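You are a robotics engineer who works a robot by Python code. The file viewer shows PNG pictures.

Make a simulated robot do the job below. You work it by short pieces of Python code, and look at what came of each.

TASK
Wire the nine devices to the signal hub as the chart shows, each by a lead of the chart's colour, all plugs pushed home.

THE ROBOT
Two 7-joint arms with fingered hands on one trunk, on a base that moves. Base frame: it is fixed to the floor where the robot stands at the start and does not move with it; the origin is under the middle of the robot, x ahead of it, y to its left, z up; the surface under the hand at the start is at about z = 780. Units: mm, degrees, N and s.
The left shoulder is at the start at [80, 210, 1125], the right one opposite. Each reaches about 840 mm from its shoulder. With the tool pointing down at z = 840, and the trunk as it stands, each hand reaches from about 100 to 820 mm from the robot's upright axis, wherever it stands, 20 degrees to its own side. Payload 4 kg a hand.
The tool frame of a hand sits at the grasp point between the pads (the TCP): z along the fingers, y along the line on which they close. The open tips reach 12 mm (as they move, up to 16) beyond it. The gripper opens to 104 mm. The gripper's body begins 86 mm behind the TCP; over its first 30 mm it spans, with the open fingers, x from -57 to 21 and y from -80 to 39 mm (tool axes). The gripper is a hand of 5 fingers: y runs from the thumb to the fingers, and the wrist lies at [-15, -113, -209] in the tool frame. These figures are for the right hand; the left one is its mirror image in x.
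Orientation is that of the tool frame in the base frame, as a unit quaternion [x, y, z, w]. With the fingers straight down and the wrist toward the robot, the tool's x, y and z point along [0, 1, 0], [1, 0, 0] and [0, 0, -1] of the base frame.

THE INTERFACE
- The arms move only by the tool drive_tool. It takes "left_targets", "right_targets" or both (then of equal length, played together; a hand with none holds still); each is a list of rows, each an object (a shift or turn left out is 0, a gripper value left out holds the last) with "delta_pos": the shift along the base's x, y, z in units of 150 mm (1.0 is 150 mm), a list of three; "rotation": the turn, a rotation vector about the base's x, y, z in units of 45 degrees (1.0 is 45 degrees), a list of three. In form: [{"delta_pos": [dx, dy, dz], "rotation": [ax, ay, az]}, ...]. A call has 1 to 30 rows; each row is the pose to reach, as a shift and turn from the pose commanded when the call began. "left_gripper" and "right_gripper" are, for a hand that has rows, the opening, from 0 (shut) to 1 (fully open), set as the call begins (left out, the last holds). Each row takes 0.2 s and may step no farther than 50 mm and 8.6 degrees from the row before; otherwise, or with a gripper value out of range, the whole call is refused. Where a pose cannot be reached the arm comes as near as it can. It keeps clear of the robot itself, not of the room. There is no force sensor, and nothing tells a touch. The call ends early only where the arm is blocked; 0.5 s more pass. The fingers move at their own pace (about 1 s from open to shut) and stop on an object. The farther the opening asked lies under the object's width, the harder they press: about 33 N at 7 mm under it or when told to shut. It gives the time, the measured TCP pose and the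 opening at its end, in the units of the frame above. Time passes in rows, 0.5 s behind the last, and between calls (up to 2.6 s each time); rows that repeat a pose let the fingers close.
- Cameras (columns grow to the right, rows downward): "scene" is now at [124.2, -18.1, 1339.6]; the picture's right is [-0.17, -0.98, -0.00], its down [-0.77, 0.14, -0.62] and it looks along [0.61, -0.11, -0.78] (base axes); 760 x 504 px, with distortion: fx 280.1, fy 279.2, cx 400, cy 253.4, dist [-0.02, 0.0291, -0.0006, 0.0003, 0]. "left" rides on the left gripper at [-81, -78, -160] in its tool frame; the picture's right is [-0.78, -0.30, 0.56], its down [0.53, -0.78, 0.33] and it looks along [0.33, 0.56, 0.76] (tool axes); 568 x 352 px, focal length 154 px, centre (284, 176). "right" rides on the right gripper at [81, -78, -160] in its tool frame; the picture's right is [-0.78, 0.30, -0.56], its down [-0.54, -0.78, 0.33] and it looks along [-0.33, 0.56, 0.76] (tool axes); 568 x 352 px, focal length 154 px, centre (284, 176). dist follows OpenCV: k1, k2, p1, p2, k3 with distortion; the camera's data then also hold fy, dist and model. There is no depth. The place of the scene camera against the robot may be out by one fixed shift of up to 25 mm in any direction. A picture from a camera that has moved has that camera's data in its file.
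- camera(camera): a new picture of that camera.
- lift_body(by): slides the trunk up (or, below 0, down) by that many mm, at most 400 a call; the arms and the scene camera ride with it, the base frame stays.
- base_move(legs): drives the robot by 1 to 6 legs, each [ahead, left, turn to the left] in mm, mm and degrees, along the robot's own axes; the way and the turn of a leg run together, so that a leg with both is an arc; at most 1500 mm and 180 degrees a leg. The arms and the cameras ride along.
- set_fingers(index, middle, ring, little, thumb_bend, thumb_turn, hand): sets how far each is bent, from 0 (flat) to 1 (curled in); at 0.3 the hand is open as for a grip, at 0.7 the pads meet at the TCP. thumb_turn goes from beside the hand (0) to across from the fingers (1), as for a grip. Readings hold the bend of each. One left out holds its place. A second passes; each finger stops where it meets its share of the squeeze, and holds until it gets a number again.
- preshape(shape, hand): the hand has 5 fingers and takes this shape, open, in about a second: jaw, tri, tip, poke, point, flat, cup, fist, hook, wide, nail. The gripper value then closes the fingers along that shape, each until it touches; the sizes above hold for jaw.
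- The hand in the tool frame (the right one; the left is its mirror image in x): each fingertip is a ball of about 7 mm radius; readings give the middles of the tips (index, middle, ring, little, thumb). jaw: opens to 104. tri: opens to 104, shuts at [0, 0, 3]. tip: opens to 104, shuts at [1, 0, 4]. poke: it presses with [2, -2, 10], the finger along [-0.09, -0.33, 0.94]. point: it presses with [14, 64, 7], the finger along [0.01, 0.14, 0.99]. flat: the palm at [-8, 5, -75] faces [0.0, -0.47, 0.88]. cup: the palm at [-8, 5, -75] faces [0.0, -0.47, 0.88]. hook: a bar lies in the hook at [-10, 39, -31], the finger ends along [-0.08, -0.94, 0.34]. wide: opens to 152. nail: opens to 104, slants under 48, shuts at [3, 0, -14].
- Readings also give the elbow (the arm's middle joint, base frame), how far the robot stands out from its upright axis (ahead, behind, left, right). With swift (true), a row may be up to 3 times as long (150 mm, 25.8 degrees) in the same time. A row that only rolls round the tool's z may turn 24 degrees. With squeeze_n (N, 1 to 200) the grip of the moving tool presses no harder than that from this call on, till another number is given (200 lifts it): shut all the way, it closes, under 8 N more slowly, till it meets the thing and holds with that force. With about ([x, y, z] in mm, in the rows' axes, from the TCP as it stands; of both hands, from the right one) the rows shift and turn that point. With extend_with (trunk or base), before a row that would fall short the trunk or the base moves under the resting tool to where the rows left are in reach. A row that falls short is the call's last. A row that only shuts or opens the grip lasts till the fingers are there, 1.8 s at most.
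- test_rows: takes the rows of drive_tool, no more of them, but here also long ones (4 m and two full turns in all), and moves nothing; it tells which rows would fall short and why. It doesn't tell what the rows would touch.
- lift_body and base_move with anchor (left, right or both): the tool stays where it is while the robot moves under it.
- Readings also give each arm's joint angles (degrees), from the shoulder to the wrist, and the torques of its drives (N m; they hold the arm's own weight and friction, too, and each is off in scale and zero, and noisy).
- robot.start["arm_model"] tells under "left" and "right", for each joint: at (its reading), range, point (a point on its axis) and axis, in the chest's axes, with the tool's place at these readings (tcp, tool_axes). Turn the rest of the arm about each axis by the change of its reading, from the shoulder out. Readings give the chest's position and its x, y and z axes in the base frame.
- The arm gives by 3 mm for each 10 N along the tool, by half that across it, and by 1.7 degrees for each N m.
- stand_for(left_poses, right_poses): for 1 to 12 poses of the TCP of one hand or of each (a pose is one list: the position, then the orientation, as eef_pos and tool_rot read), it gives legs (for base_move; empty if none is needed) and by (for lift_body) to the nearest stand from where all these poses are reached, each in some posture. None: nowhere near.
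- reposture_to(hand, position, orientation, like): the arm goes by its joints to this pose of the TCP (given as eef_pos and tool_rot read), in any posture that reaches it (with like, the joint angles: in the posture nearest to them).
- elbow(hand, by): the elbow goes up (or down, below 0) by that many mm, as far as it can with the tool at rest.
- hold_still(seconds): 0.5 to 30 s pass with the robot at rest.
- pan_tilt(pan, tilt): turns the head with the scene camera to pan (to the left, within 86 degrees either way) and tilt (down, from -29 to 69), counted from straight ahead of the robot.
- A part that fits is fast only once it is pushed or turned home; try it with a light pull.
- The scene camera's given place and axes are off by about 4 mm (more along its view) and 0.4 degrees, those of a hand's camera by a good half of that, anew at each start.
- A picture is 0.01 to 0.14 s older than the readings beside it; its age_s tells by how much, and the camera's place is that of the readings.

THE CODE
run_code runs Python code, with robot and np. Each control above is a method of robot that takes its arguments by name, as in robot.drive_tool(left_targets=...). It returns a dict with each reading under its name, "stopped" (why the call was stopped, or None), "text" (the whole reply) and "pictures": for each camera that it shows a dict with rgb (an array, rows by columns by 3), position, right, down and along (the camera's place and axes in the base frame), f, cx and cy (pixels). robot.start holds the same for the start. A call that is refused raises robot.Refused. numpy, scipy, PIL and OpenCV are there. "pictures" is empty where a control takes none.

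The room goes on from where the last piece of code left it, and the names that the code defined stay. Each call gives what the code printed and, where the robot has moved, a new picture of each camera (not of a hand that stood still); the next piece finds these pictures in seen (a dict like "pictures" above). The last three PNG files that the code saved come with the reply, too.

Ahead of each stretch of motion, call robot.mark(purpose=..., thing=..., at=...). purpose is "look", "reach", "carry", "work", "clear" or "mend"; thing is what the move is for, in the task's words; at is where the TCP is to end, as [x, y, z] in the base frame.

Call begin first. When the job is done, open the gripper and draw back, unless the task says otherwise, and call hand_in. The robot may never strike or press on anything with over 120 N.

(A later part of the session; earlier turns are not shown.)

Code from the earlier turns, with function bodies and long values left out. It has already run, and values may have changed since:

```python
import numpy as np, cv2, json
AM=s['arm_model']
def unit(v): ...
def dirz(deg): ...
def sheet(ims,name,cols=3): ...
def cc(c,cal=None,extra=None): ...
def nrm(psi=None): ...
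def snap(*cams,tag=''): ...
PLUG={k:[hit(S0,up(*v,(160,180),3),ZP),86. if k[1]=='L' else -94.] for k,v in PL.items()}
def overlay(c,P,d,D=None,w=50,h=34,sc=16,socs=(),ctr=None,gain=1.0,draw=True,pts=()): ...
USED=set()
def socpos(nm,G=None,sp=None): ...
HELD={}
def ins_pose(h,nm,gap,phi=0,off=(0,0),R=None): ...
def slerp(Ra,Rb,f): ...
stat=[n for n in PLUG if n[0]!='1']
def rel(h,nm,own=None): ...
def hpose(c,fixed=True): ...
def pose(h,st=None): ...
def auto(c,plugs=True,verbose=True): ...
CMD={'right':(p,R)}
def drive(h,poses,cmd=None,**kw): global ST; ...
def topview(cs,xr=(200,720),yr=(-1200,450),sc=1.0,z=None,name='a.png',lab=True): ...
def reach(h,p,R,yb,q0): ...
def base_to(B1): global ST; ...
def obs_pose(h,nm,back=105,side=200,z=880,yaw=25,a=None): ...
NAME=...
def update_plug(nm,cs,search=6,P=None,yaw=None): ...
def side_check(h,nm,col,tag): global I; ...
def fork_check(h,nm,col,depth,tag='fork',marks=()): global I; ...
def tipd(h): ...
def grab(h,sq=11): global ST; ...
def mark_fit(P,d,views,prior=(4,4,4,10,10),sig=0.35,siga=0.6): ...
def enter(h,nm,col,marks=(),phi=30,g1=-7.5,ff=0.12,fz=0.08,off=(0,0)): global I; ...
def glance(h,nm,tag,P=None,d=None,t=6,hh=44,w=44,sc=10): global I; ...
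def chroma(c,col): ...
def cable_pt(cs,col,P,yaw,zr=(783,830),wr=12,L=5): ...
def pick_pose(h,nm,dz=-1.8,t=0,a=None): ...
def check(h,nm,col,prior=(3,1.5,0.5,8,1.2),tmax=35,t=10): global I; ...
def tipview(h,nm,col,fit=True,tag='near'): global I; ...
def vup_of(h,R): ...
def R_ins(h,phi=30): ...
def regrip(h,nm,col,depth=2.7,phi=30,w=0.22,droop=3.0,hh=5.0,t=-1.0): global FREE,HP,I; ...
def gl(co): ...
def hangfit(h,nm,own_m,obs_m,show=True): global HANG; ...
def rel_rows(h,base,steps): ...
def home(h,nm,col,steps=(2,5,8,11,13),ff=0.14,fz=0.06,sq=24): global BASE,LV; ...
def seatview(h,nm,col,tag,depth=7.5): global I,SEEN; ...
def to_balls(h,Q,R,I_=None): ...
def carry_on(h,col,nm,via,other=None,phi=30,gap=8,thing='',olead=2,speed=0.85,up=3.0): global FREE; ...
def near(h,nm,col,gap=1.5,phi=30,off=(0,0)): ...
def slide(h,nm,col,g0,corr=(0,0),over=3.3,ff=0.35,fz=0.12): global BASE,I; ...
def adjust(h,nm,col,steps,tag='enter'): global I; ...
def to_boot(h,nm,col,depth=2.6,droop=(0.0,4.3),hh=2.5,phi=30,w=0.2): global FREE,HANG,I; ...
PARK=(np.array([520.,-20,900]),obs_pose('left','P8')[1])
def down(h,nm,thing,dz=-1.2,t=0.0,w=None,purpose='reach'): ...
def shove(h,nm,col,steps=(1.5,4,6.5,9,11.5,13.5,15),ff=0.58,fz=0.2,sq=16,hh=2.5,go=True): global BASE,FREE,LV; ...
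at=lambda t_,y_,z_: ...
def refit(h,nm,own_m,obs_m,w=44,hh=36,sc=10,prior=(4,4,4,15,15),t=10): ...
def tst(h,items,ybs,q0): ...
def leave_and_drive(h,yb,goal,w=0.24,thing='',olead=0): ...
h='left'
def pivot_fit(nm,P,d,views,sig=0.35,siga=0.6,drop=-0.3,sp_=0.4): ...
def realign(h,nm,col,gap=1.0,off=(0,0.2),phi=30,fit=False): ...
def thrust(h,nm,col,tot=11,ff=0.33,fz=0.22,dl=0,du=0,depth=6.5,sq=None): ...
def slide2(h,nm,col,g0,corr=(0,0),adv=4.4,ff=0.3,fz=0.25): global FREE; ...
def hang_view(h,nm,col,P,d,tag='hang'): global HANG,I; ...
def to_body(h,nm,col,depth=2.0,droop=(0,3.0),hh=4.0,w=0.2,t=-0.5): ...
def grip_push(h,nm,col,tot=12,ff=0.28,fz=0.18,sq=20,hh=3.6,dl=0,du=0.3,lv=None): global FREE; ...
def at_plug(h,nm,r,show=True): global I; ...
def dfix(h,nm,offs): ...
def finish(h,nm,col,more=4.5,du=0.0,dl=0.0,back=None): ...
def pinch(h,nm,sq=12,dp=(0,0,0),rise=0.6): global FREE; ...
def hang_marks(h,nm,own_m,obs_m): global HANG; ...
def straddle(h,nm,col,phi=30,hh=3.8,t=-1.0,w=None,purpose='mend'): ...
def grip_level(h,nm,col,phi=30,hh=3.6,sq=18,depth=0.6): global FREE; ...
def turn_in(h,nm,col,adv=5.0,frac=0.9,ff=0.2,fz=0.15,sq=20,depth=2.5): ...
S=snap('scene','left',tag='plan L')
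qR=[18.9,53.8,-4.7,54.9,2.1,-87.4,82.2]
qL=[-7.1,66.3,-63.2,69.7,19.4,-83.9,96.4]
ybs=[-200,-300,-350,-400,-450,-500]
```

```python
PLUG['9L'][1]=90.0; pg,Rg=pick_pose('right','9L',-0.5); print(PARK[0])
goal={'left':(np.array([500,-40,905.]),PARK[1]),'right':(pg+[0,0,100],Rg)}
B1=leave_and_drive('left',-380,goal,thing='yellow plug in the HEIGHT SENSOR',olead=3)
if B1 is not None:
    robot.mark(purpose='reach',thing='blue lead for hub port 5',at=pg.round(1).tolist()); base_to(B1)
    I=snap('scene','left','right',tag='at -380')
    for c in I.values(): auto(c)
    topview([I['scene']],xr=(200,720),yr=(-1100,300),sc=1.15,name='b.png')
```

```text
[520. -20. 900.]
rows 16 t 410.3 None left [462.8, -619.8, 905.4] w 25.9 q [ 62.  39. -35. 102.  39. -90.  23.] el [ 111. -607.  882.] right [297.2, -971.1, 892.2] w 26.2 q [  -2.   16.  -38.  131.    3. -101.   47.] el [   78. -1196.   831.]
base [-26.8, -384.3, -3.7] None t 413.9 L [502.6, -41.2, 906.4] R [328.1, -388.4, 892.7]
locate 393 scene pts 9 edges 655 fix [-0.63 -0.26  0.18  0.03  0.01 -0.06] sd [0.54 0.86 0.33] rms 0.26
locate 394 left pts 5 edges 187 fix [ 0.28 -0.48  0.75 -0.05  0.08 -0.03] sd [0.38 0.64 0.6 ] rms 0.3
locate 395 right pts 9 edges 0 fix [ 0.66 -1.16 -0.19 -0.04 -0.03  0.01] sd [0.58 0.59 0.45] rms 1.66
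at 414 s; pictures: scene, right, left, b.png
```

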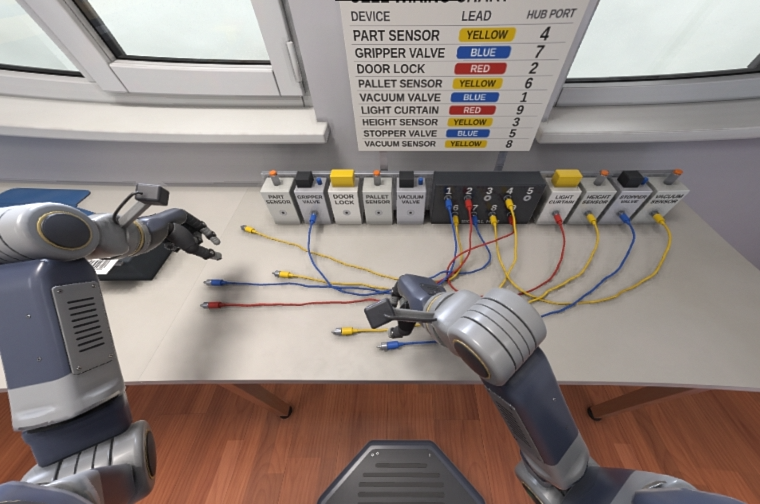

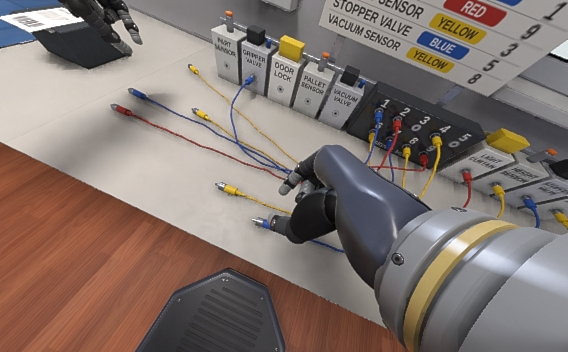

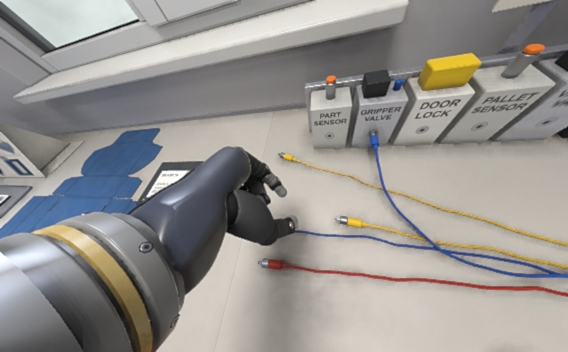

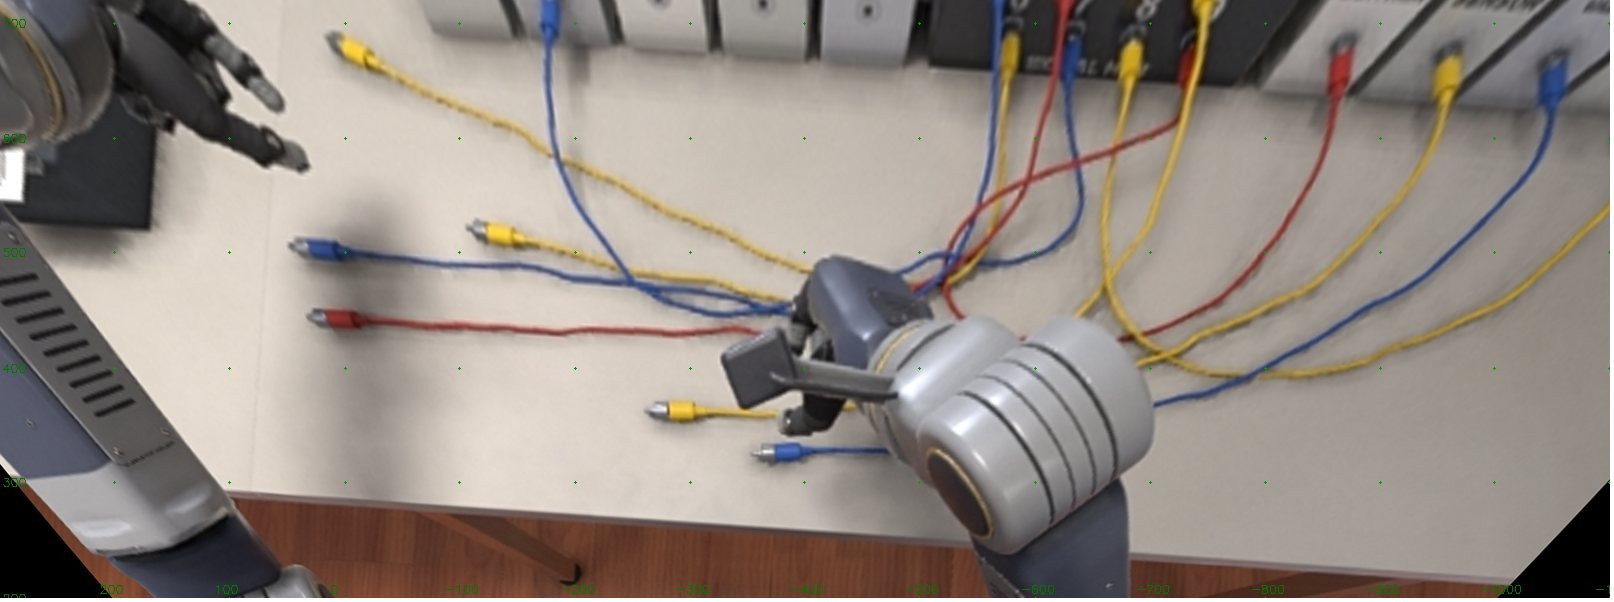

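```python
update_plug('9L',[I['scene']],search=5); update_plug('8L',[I['scene'],I['right']],search=5)
update_plug('3L',[I['scene'],I['left']],search=8,P=(677,-8),yaw=60); update_plug('4L',[I['scene'],I['left']],search=8,P=(516,-134),yaw=78)
update_plug('5L',[I['scene']],search=8,P=(502,18),yaw=83); update_plug('6L',[I['scene'],I['left']],search=8,P=(443,3),yaw=86)
ims=[overlay(cc(I['scene']),PLUG[n][0],dirz(PLUG[n][1]),w=44,h=30,sc=6,gain=1.1) for n in('9L','8L','3L','4L','5L','6L')]
ims+=[overlay(cc(I[c]),PLUG[n][0],dirz(PLUG[n][1]),w=44,h=30,sc=6,gain=1.1) for n,c in(('9L','right'),('8L','right'),('3L','left'),('4L','left'),('5L','right'),('6L','left'))]
sheet(ims,'a.png',6)
```

```text
9L [ 326.37 -384.25  789.29] 92.9 q 0.058 moved [-0.2  -0.31]
8L [ 361.71 -293.79  789.29] 89.3 q 0.061 moved [-0.33 -0.56]
3L [670.12 -13.73 789.29] 62.0 q 0.074 moved [-26.58 -40.02]
4L [ 513.46 -138.3   789.29] 77.9 q 0.07 moved [ 0.56 -2.07]
5L [501.03  15.49 789.29] 85.3 q 0.087 moved [  2.85 -72.18]
6L [440.41  -1.77 789.29] 87.6 q 0.104 moved [-28.64  -7.92]
at 414 s; pictures: a.png
```

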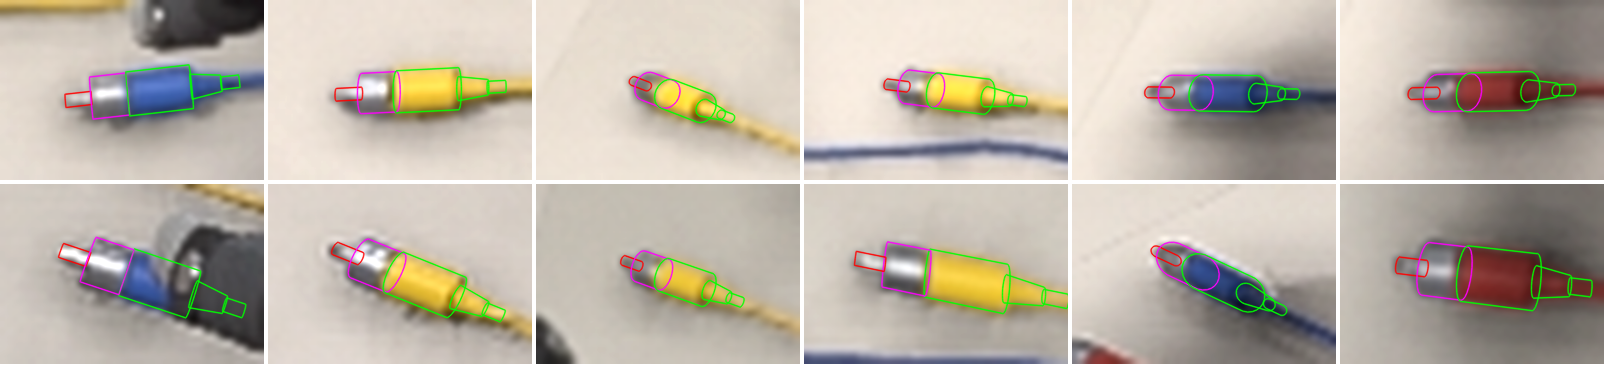

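```python
stat[:]=['3L','5L','6L','4L','8L']; PLUG['9L'][1]=92.0
h='right'; down(h,'9L','blue lead for hub port 5',dz=-0.5,t=0.5)
```

```text
rows 11 t 416.5 None right [326.4, -384.9, 792.0] w 26.2 q [  3.  -7. -36. 122.  -2. -75.  33.] el [ -14. -602.  828.]
pinch-plug along,side,up [ 1.22 -0.05 -0.04] tips [0.4, 20.0, 4.3] [1.8, -19.9, 3.6]
seen: [ 2.45 -1.79 -0.05] yaw 6.4 fix [-0.5  -0.5   0.07]
at 416 s; pictures: scene, right, a.png
```

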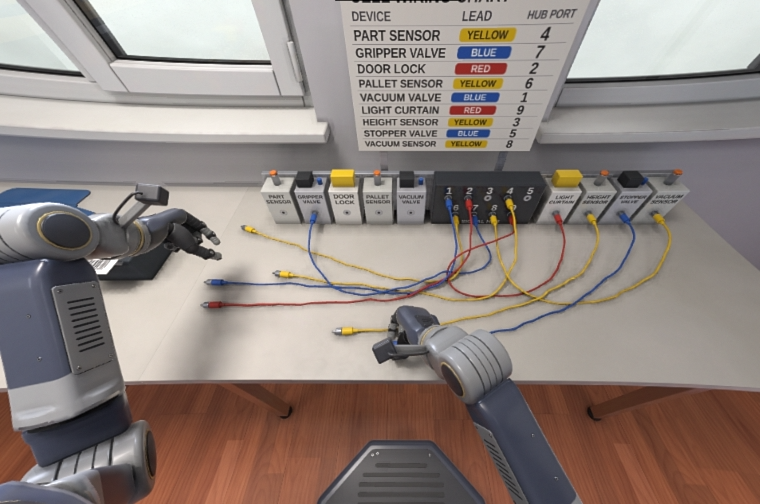

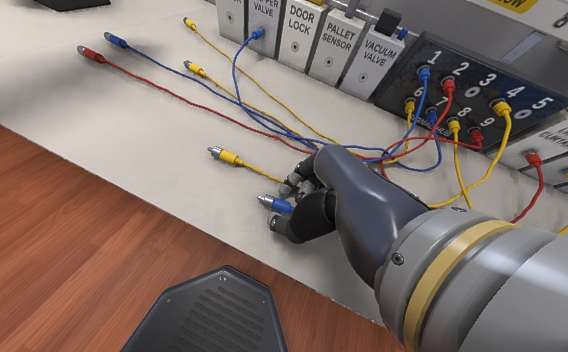

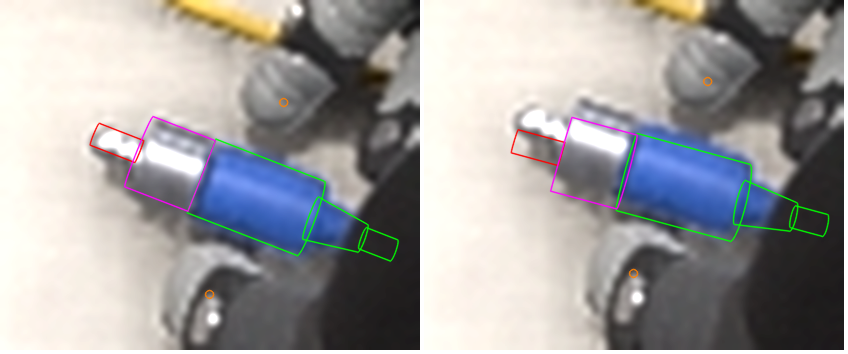

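```python
pinch(h,'9L',dp=(-0.6,0.3,0.0),rise=0.6)
```

```text
right t 418.2 None w 8.1 tips [1.2, 11.0, 4.7] [0.4, -13.9, 2.7] F [-1.37 -0.42  0.53]
tip distance 24.9 ball heights [-1.4, 0.5]
HELD [-0.42 -1.45  2.65]
at 418 s; pictures: scene, right
```

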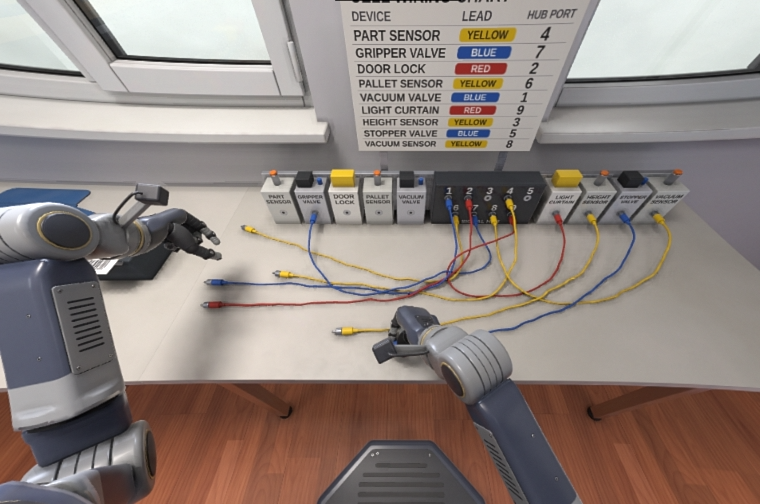

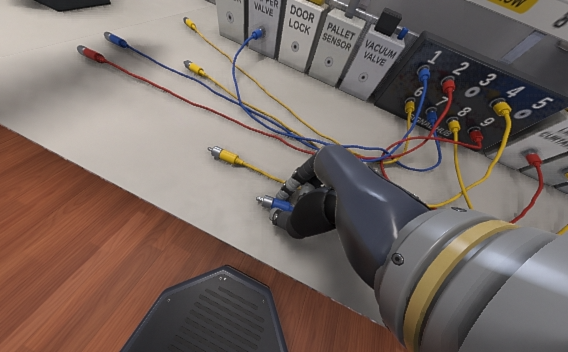

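```python
p0=CMD[h][0]; HELD[h]=(np.array([0.0,-1.2,3.3]),unit(np.array([0.92,0,0.39])))
carry_on(h,'b','P5',[(p0+[1,0,14],0.01),(p0+[14,-20,55],0.15),((385,-540,876),0.55),((432,-680,886),0.9),((520,-736,886),1.0)],other=[obs_pose('left','P5',100,215,920,25)],olead=5,gap=8,up=0.7,phi=28,thing='blue plug to hub port 5')
```

```text
rows 23 t 424.4 None left [562.5, -519.1, 918.7] w 25.9 q [-10.  61. -47.  73.  10. -89.  85.] el [ 318. -225.  969.] right [607.9, -740.6, 879.0] w 8.5 q [ 30.  61. -38.  64.  23. -96. 106.] el [ 240. -750.  965.]
fix [-0.56  0.35  0.88] [-0.25  1.93  0.69] tips [1.6, 10.0, 4.2] [0.7, -14.3, 3.4] w 8.5
dx [-0.21 -0.78  0.01  4.92 -0.36] P [-0.2  -1.98  3.23] d [91.97  8.58 38.31] tip [28.31  0.68 15.11] score 10.7
P5 tip along,left,up [-10.76   1.16  -1.38] yaw -4.4 pitch -2.3
at 424 s; pictures: scene, right, left, a.png
```

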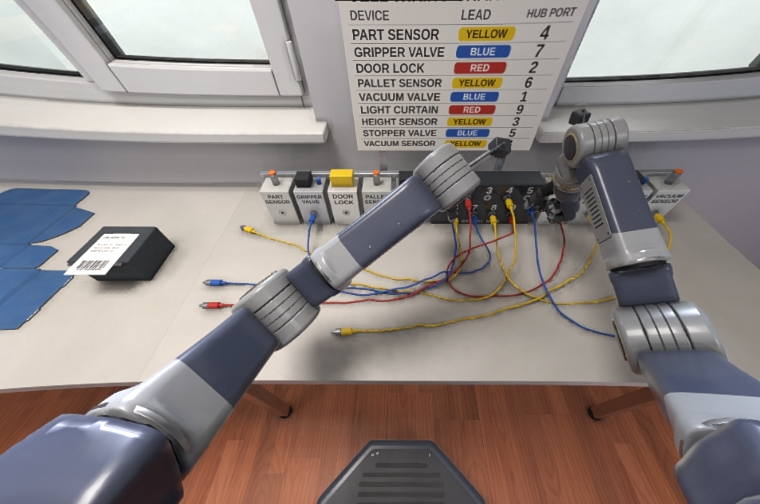

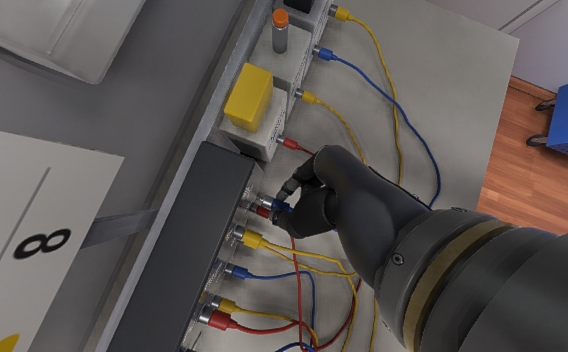

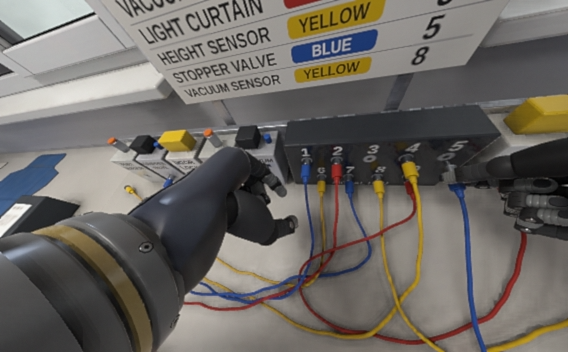

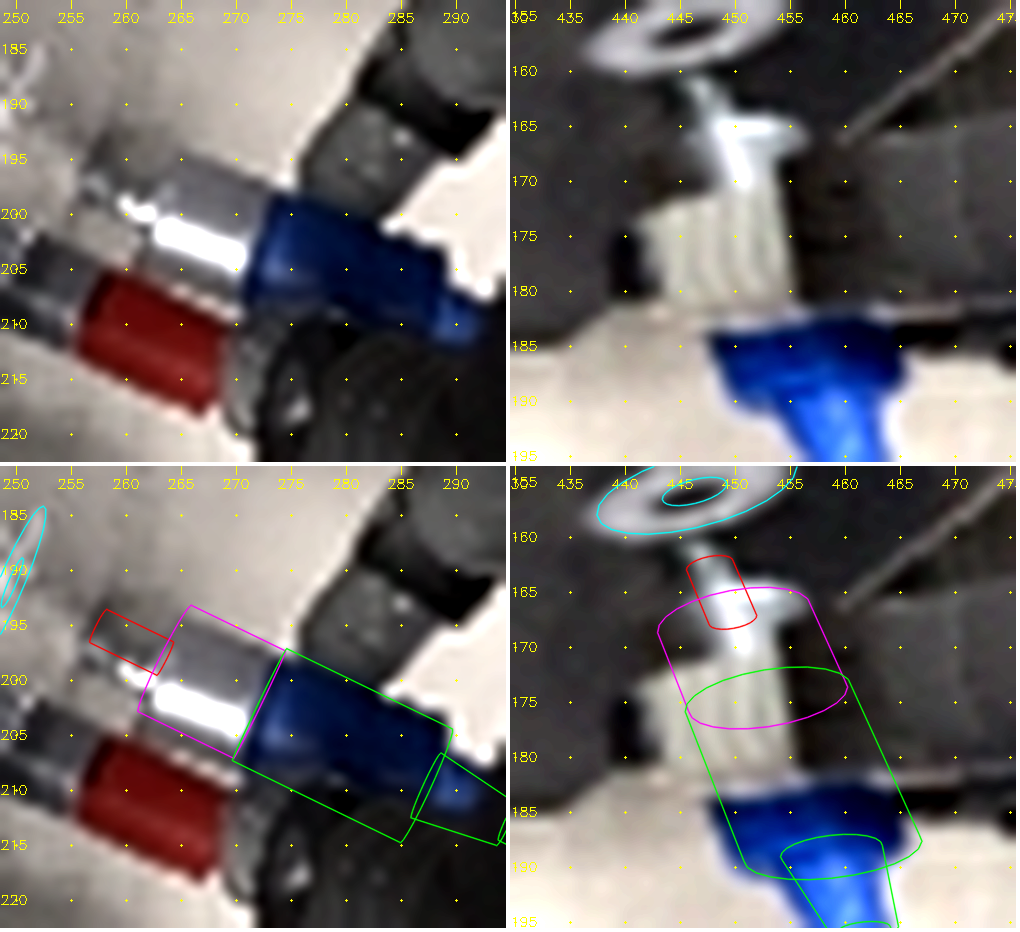

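```python
refit(h,'P5',[(29,(257.9,196.8)),(23,(262.6,199.1)),(12,(271.5,203.1)),(10.5,(272.6,203.5),1),(-14,(290,209.6))],[(29,(446.8,162.5)),(20,(449.3,167.3)),(-9,(457.3,187.5)),(-16,(459.5,193))],w=50,hh=46,t=8,prior=(2,4,4,8,6))
```

```text
res [ 0.39  0.   -0.41 -0.38 -0.07  0.41 -0.2   0.28 -0.01 -0.07]
HELD [-1.56 -1.64  3.75] [94.22 -1.36 33.49]
P5 tip along,left,up [-11.74   3.29   0.48] body [-42.69   3.73  -1.2 ] yaw -0.8 pitch 3.1
at 424 s; pictures: a.png
```

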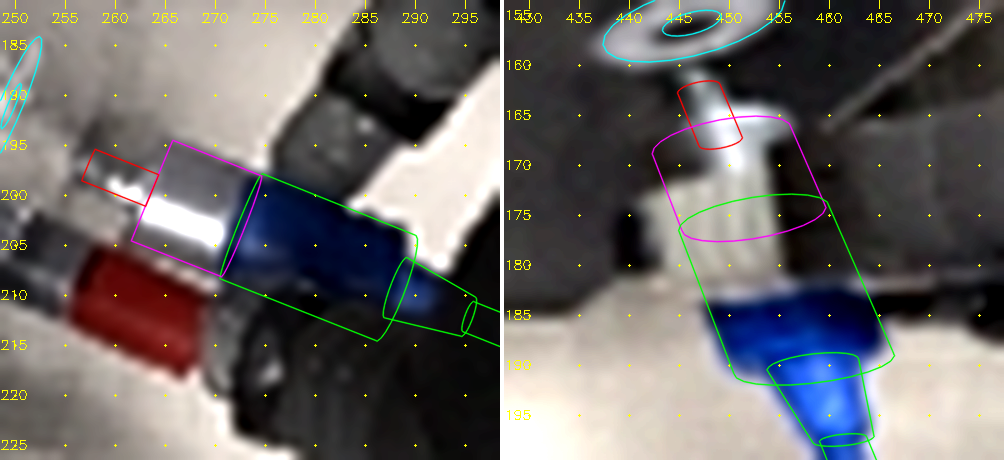

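```python
HELD[h]=(HELD[h][0]+HELD[h][1]*0.8,unit(HELD[h][1]+[0,0.01,0.01]))
def near(h,nm,col,gap=1.8,phi=30,off=(0,0),fit=True):
    g0=-rel(h,nm,I[h])[0]; p,R=hpose(I[h]); pc,Rc=CMD[h]; p1,R1=ins_pose(h,nm,gap,phi,off=off); pa,Ra=ins_pose(h,nm,max(g0*0.55,gap+1.5),phi,off=off)
    pm,_=pose(h); o=(pc-pm)*0.6; dR=lambda Rn:Rn@R.T@Rc; base=pm+o-p
    ps=[((pc+pa+base)/2,slerp(Rc,dR(Ra),.5)),(pa+base,dR(Ra)),(p1+base,dR(R1))]
    robot.mark(purpose='work',thing='plug into '+NAME[nm],at=ins_pose(h,nm,-8.5,phi)[0].round(1).tolist()); USED.add(nm)
    drive(h,ps,cmd=CMD[h]); tipview(h,nm,col,fit=fit)
near(h,'P5','b',gap=2.0,phi=28,off=(0,0.2),fit=False)
```

```text
P5 tip along,left,up [-10.93   3.14   0.12] yaw -1.1 pitch 2.4
right t 425.3 None w 8.5 tips [1.6, 10.0, 4.2] [0.7, -14.3, 3.4] F [-0.6  -0.13  1.12]
hand: P5 tip along,left,up [-4.24  2.   -1.21] yaw 0.0 pitch -0.1
at 425 s; pictures: scene, right, a.png
```

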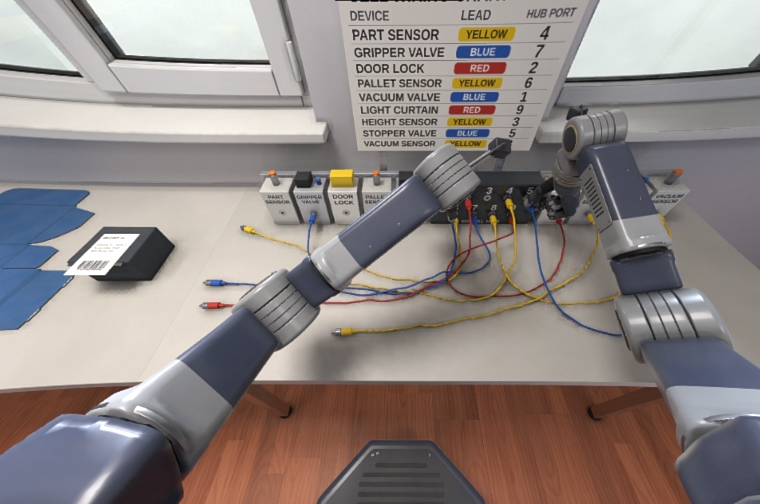

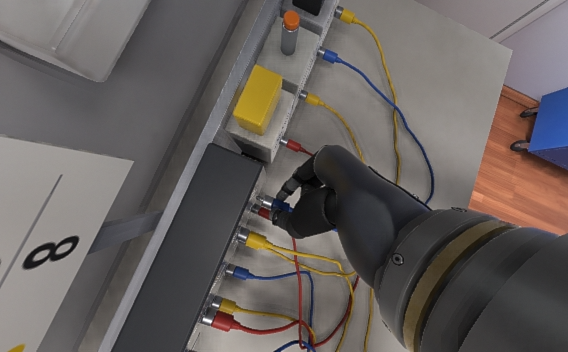

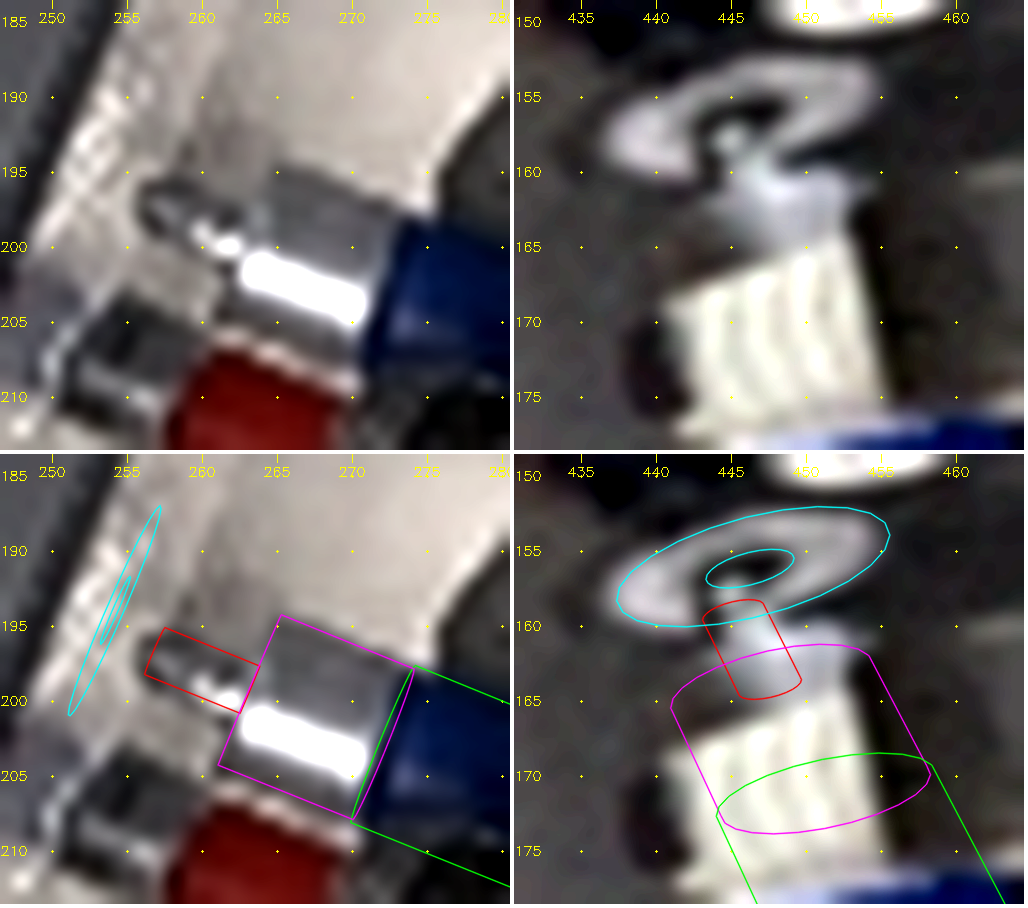

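```python
def near(h,nm,col,gap=1.8,phi=30,off=(0,0),fit=True):
    g0=-rel(h,nm,I[h])[0]; p,R=hpose(I[h]); pc,Rc=CMD[h]; p1,R1=ins_pose(h,nm,gap,phi,off=off); pa,Ra=ins_pose(h,nm,max(g0*0.55,gap+1.5),phi,off=off)
    dR=lambda Rn:Rn@R.T@Rc; base=pc-p
    ps=[((pc+pa+base)/2,slerp(Rc,dR(Ra),.5)),(pa+base,dR(Ra)),(p1+base,dR(R1))]
    robot.mark(purpose='work',thing='plug into '+NAME[nm],at=ins_pose(h,nm,-8.5,phi)[0].round(1).tolist()); USED.add(nm)
    drive(h,ps,cmd=CMD[h]); tipview(h,nm,col,fit=fit)
print(CMD[h][0]-pose(h)[0],I[h]['fix'])
drive(h,rel_rows(h,CMD[h],[(0.8,-1.1,0.9),(1.8,-1.8,1.5)]),cmd=CMD[h]); tipview(h,'P5','b',fit=False); print(I[h]['fix'],I['left']['fix'])
```

```text
[ 3.43 -3.93  2.11] [ 1.01  0.26 -0.09 -0.02 -0.1   0.13]
right t 426.2 None w 8.5 tips [1.6, 10.0, 4.2] [0.7, -14.3, 3.4] F [ 0.56 -0.38 -0.43]
hand: P5 tip along,left,up [-1.68  0.84  1.64] yaw 0.1 pitch -0.1
[ 0.19  0.46  0.5  -0.01 -0.04  0.15] [ 0.08  1.47  0.83  0.09  0.02 -0.02]
at 426 s; pictures: scene, a.png
```

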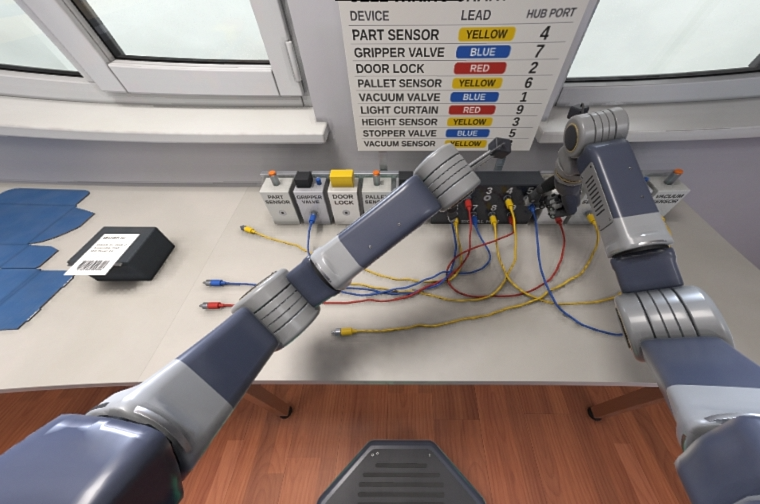

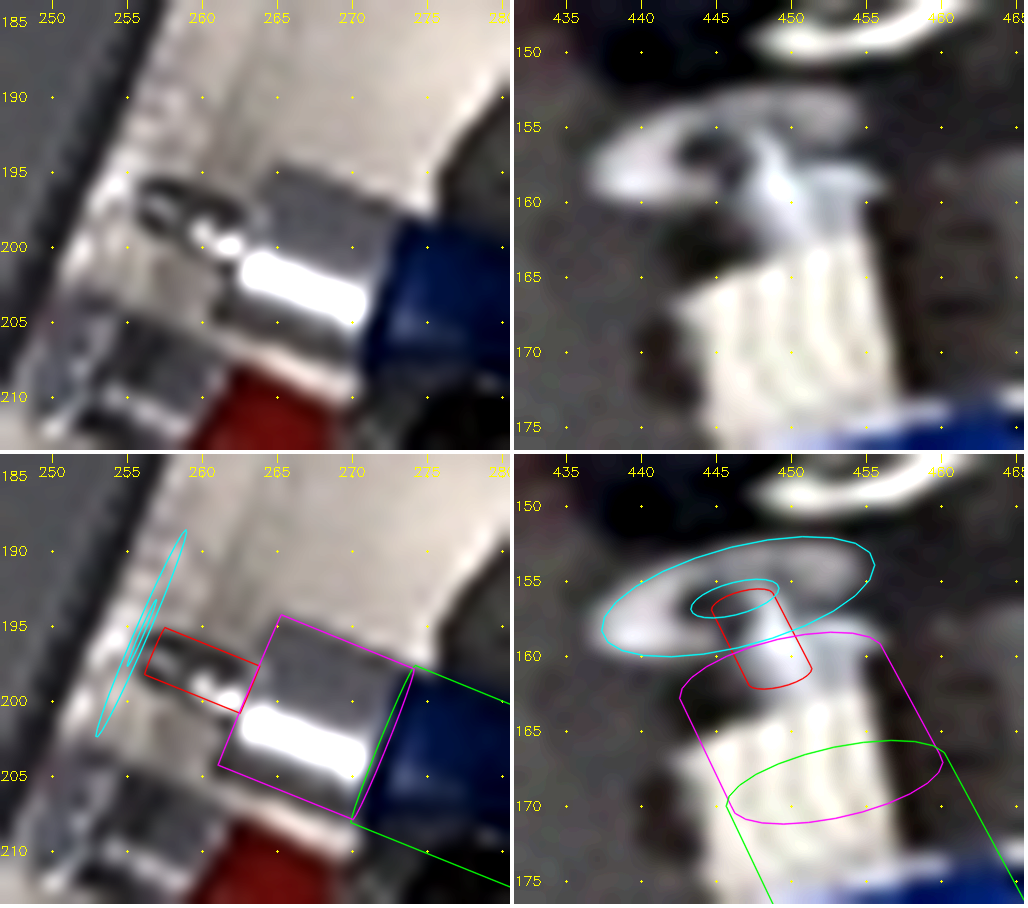

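```python
CMD[h]=pose(h)
drive(h,rel_rows(h,CMD[h],[(0.8,-0.7,-1.2)]),cmd=CMD[h]); tipview(h,'P5','b',fit=False); print(I[h]['fix'],CMD[h][0]-pose(h)[0])
```

```text
right t 426.8 None w 8.5 tips [1.6, 10.0, 4.2] [0.7, -14.3, 3.4] F [-0.    0.47  0.93]
hand: P5 tip along,left,up [-0.74 -0.43  0.33] yaw 0.1 pitch -0.0
[-0.75  0.17  0.87  0.    0.    0.19] [-0.11  0.58  0.14]
at 427 s; pictures: scene, a.png
```

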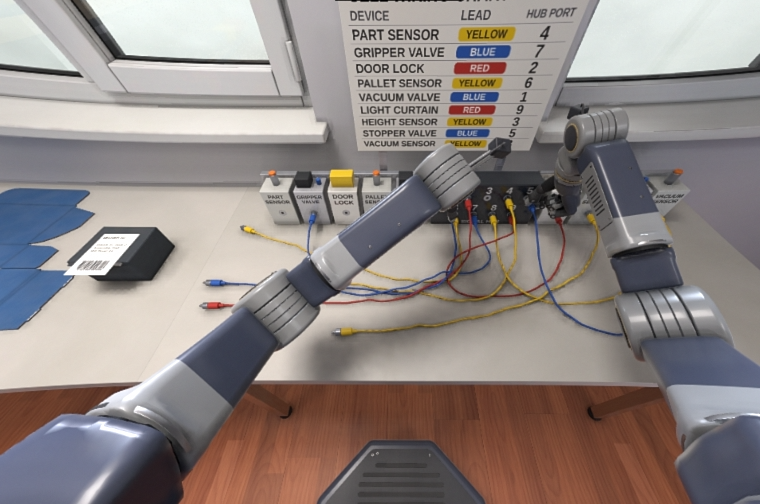

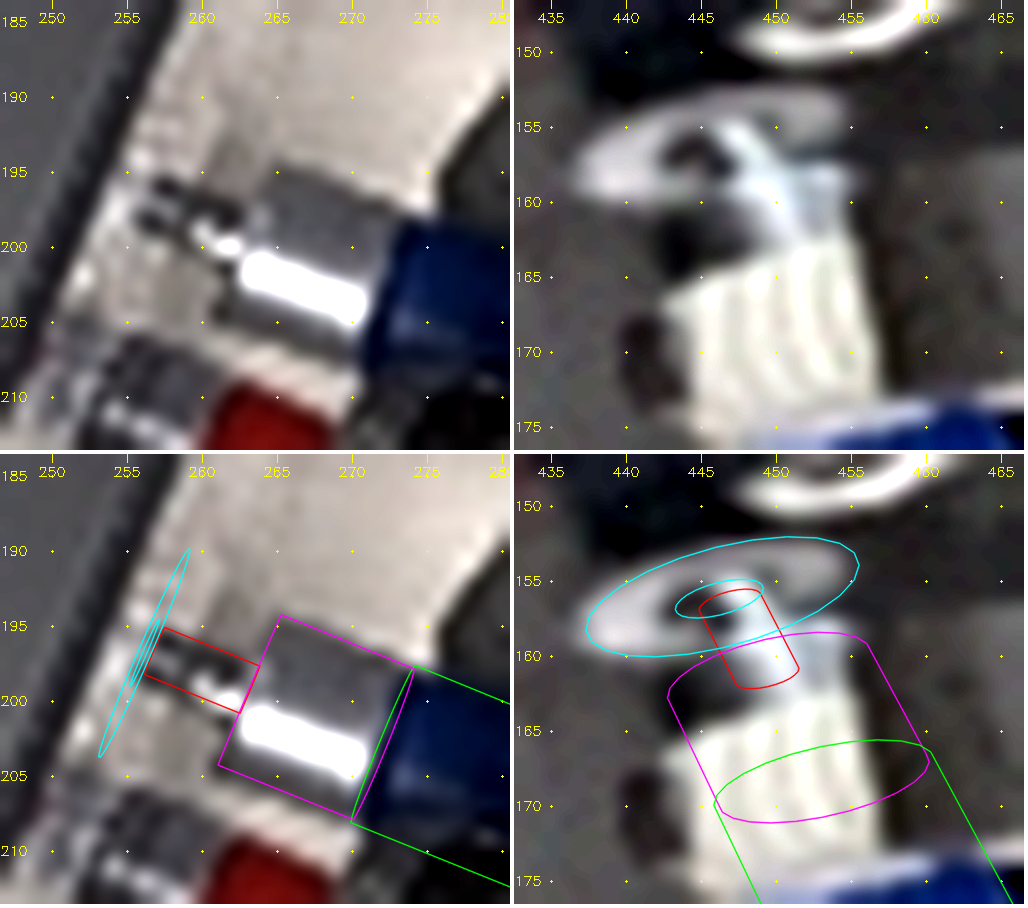

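```python
slide2(h,'P5','b',0.6,corr=(0.25,-0.45),adv=4.8,ff=0.3,fz=0.25)
```

```text
right t 428.2 None w 8.7 tips [1.6, 10.0, 4.2] [0.2, -13.4, 3.1] F [6.2  0.9  0.21]
hand: P5 tip along,left,up [ 3.45 -0.48 -0.95] yaw 0.0 pitch -0.2
dx [-0.93  0.61 -0.02  3.99 -0.  ] P [-1.67 -1.04  3.68] d [93.7   6.59 34.29] tip [27.38  1.   14.31] score 7.3
plug: P5 tip along,left,up [ 2.44 -2.93 -2.23] yaw -3.5 pitch -2.1
tipd 23.4
at 428 s; pictures: scene, right, a.png
```

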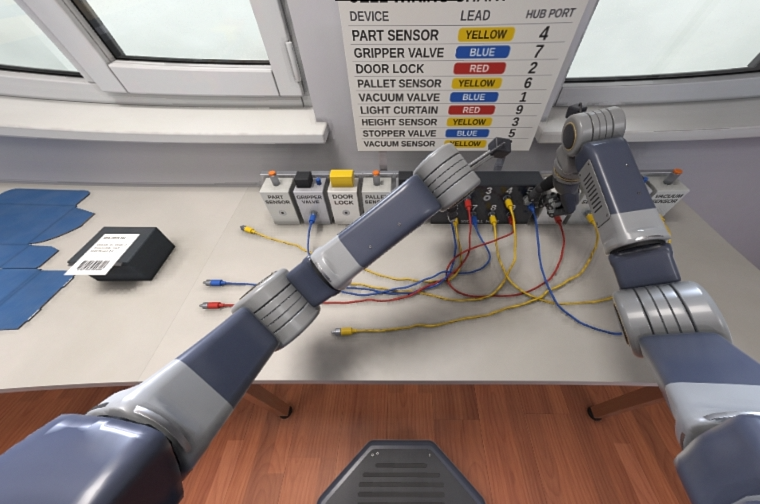

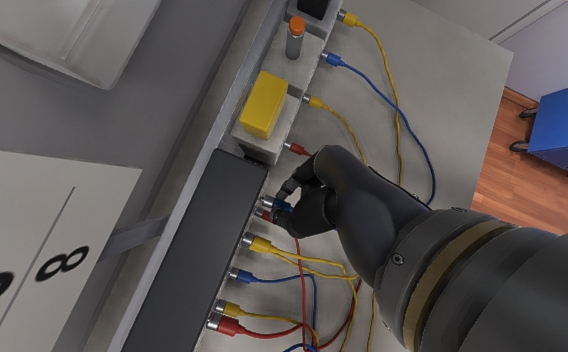

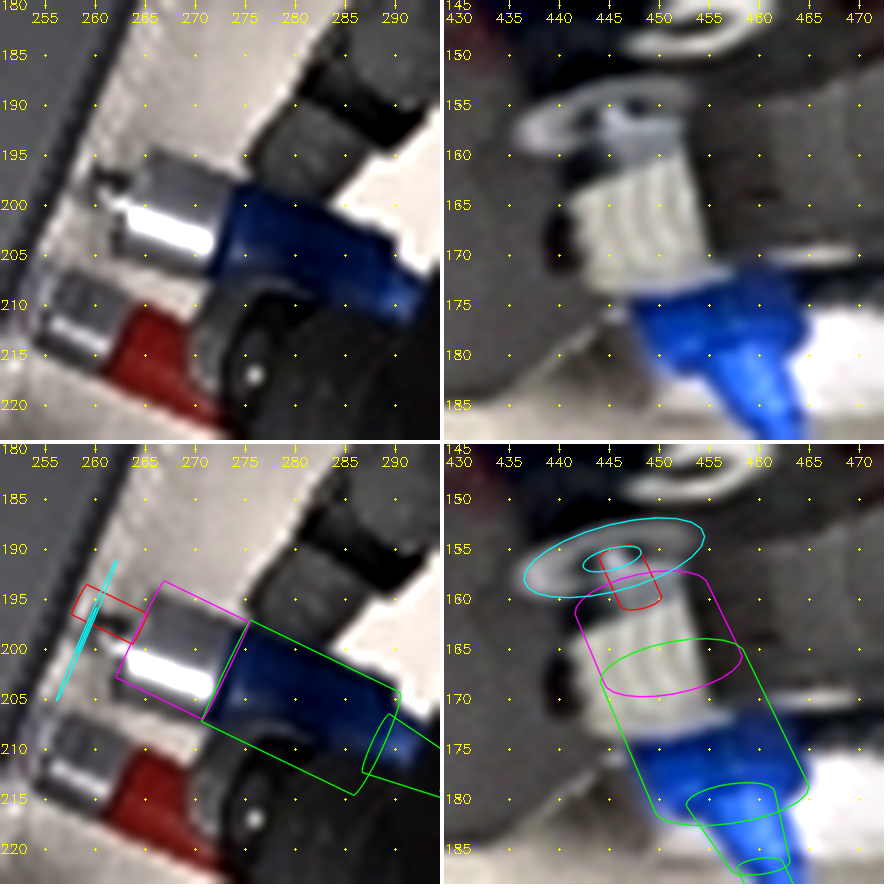

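```python
to_body(h,'P5','b',depth=2.4,droop=(-0.3,3.8),w=0.24)
```

```text
right t 430.1 None w 27.0 tips [0.2, 19.6, 4.5] [0.4, -20.0, 2.8] F [-0.27 -0.36 -0.06]
P5 tip along,left,up [ 3.2  -0.29  2.08] body [-27.43   1.34  -2.43] yaw -3.0 pitch 8.4
plug centre from the balls: along 1.3, pinch axis -2.1, depth h 5.2
at 430 s; pictures: scene, right, a.png
```

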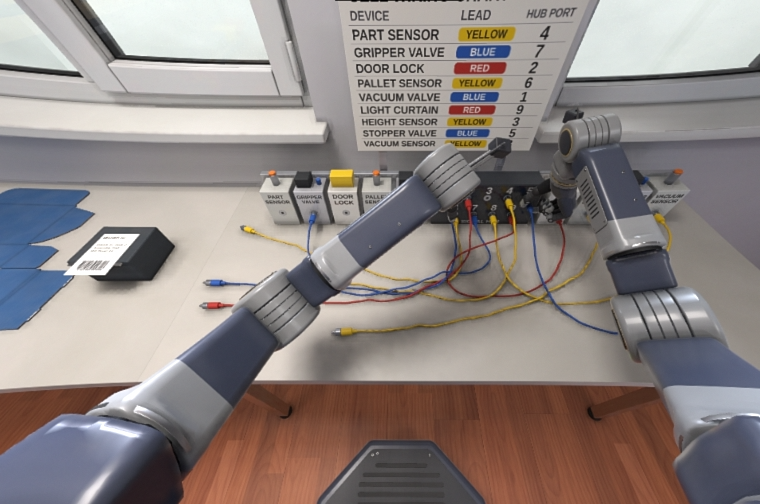

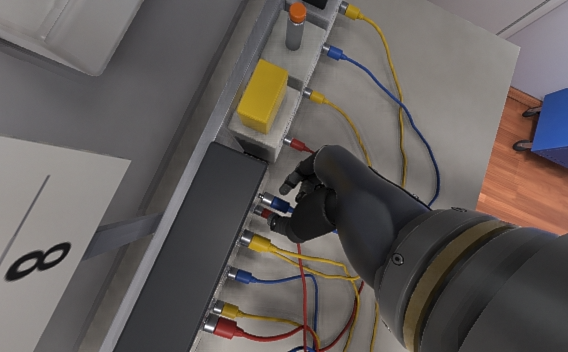

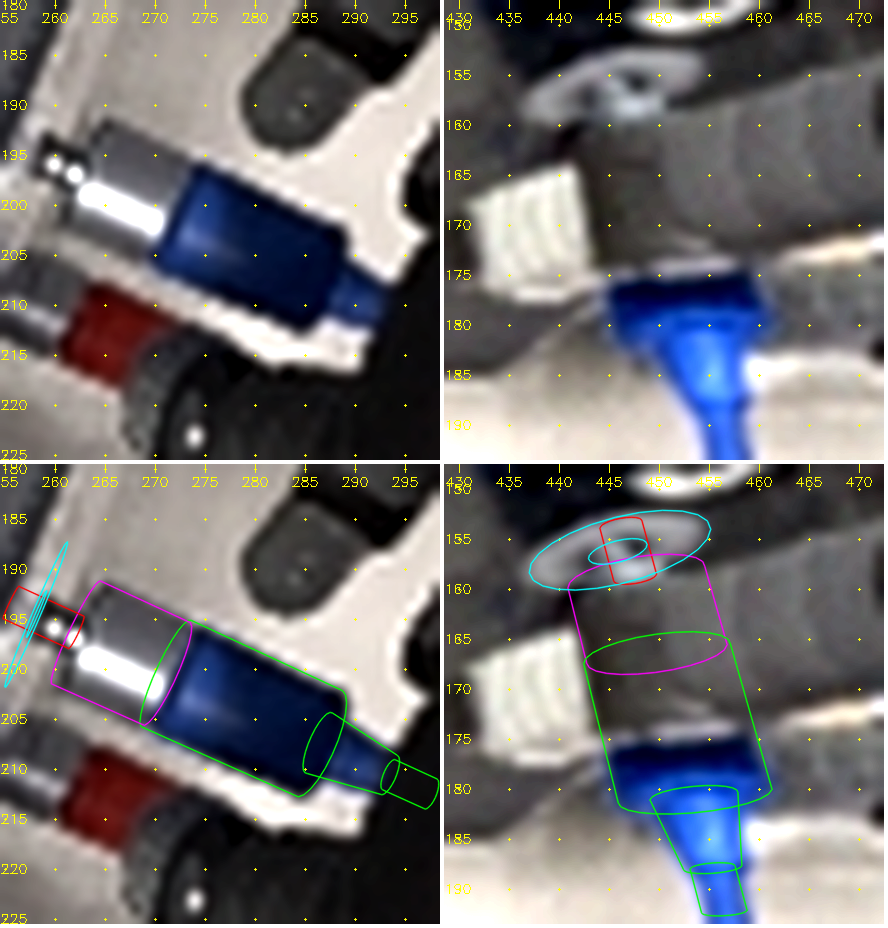

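```python
hang_marks(h,'P5',[(27,(260.3,195.2)),(17,(266.8,198.3)),(10.5,(272,201),1),(-10.5,(286.8,207.3)),(-16,(291,209.3))],[(26,(446.5,157.3)),(-9,(453.2,180)),(-16,(455,186)),(-22,(456.3,191))])
```

```text
res [ 0.1  -0.02 -0.31  0.03  0.11  0.03  0.22  0.08  0.07 -0.13] x [ 1.97  0.12 -2.   -0.18  0.2 ]
P5 tip along,left,up [ 1.92 -0.28  0.11] body [-28.85   1.29  -3.33] yaw -2.9 pitch 6.4
plug centre from the balls: along -0.1, pinch axis -1.6, depth h 4.3
at 430 s; pictures: a.png
```

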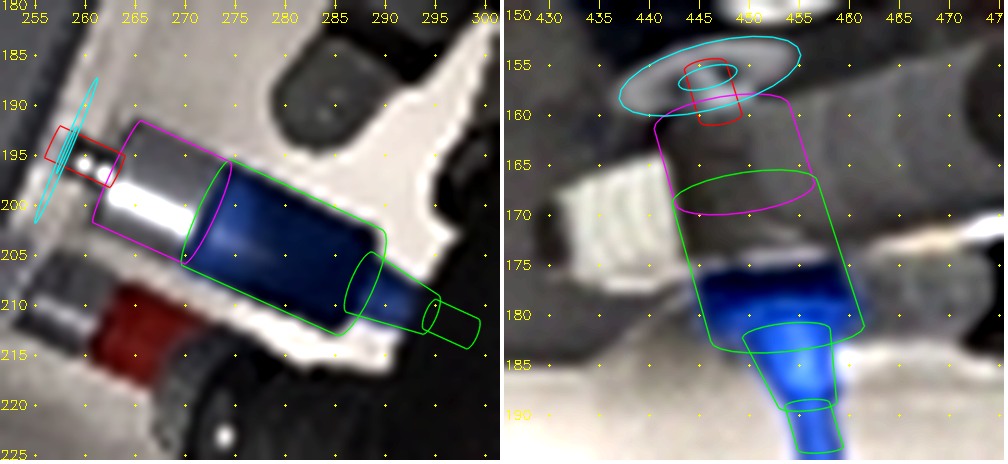

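```python
grip_push(h,'P5','b',ff=0.28,fz=0.2,du=0.2,dl=0.2)
```

```text
level by [-1.29  3.48]
right t 432.0 None w 9.6 tips [-0.1, 13.0, 3.8] [-2.0, -9.4, 2.5] F [11.65  1.52  1.55]
tipd 22.4
P5 tip along,left,up [0.81 4.96 2.47] body [-29.94   1.44   0.67] yaw 6.5 pitch 3.3
balls mid [-23.5  -0.7  -4.1]
at 432 s; pictures: scene, right, a.png
```

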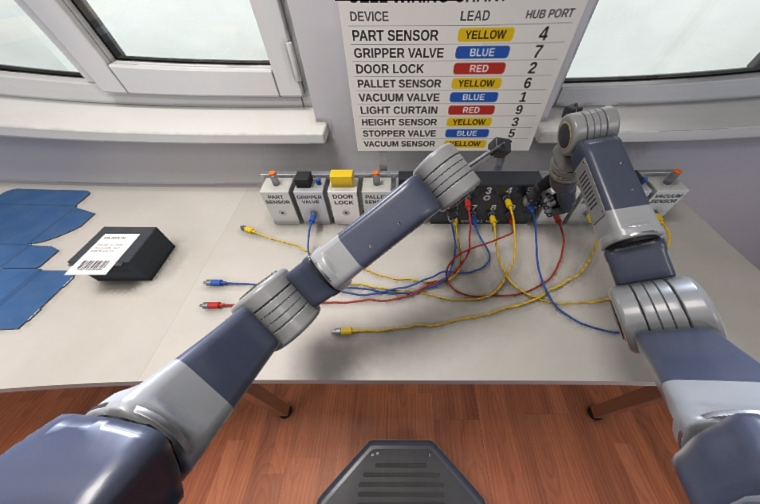

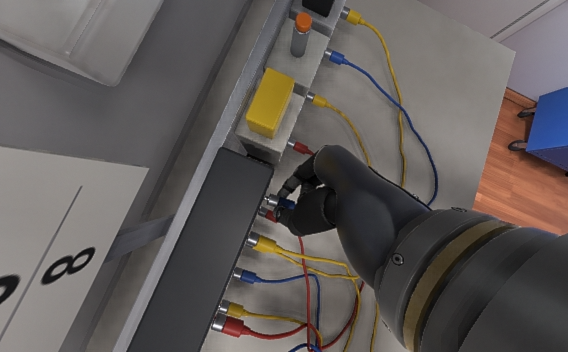

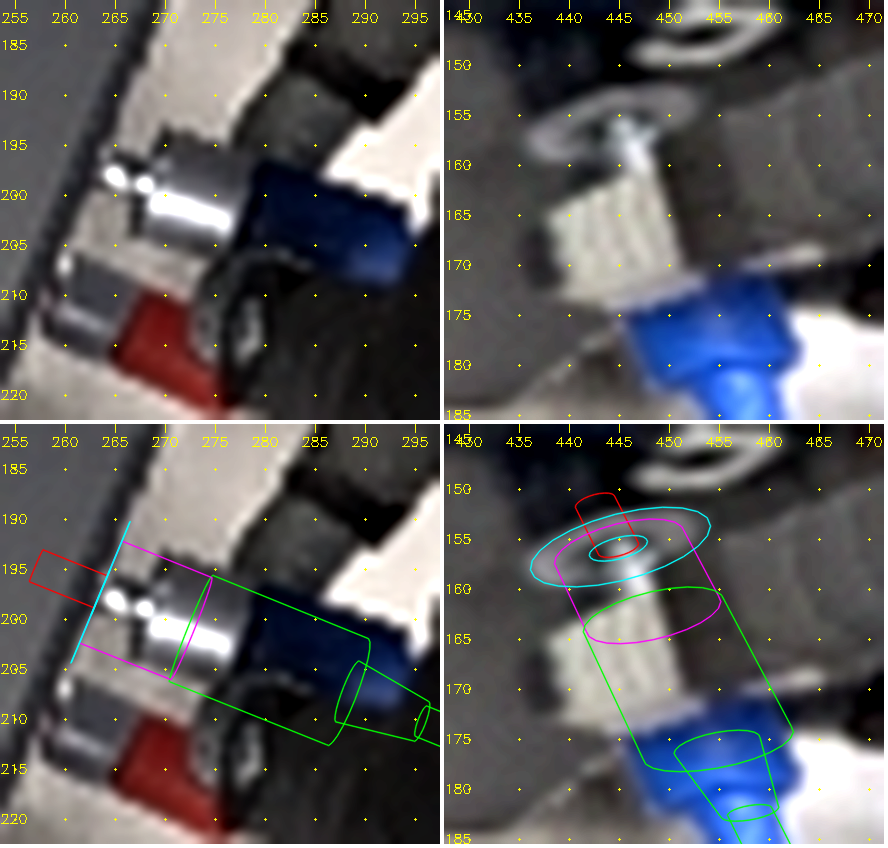

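```python
HANG=(socpos('P5')-nrm()*28,nrm())
hang_marks(h,'P5',[(27,(265.3,197.7)),(22,(268.8,199)),(10.5,(278.3,201.4),1),(-10.5,(293,205.3))],[(27,(445.3,157.5)),(-9,(455,179)),(-16,(457.3,185))])
```

```text
res [ 0.11 -0.22 -0.04 -0.03  0.07 -0.03  0.17 -0.14] x [ 1.05  5.78 10.39  0.09  0.01]
P5 tip along,left,up [ 1.03  0.2  -0.1 ] body [-29.31  -2.87  -5.66] yaw 5.7 pitch 10.3
plug centre from the balls: along -7.7, pinch axis 4.9, depth h -1.3
at 432 s; pictures: a.png
```

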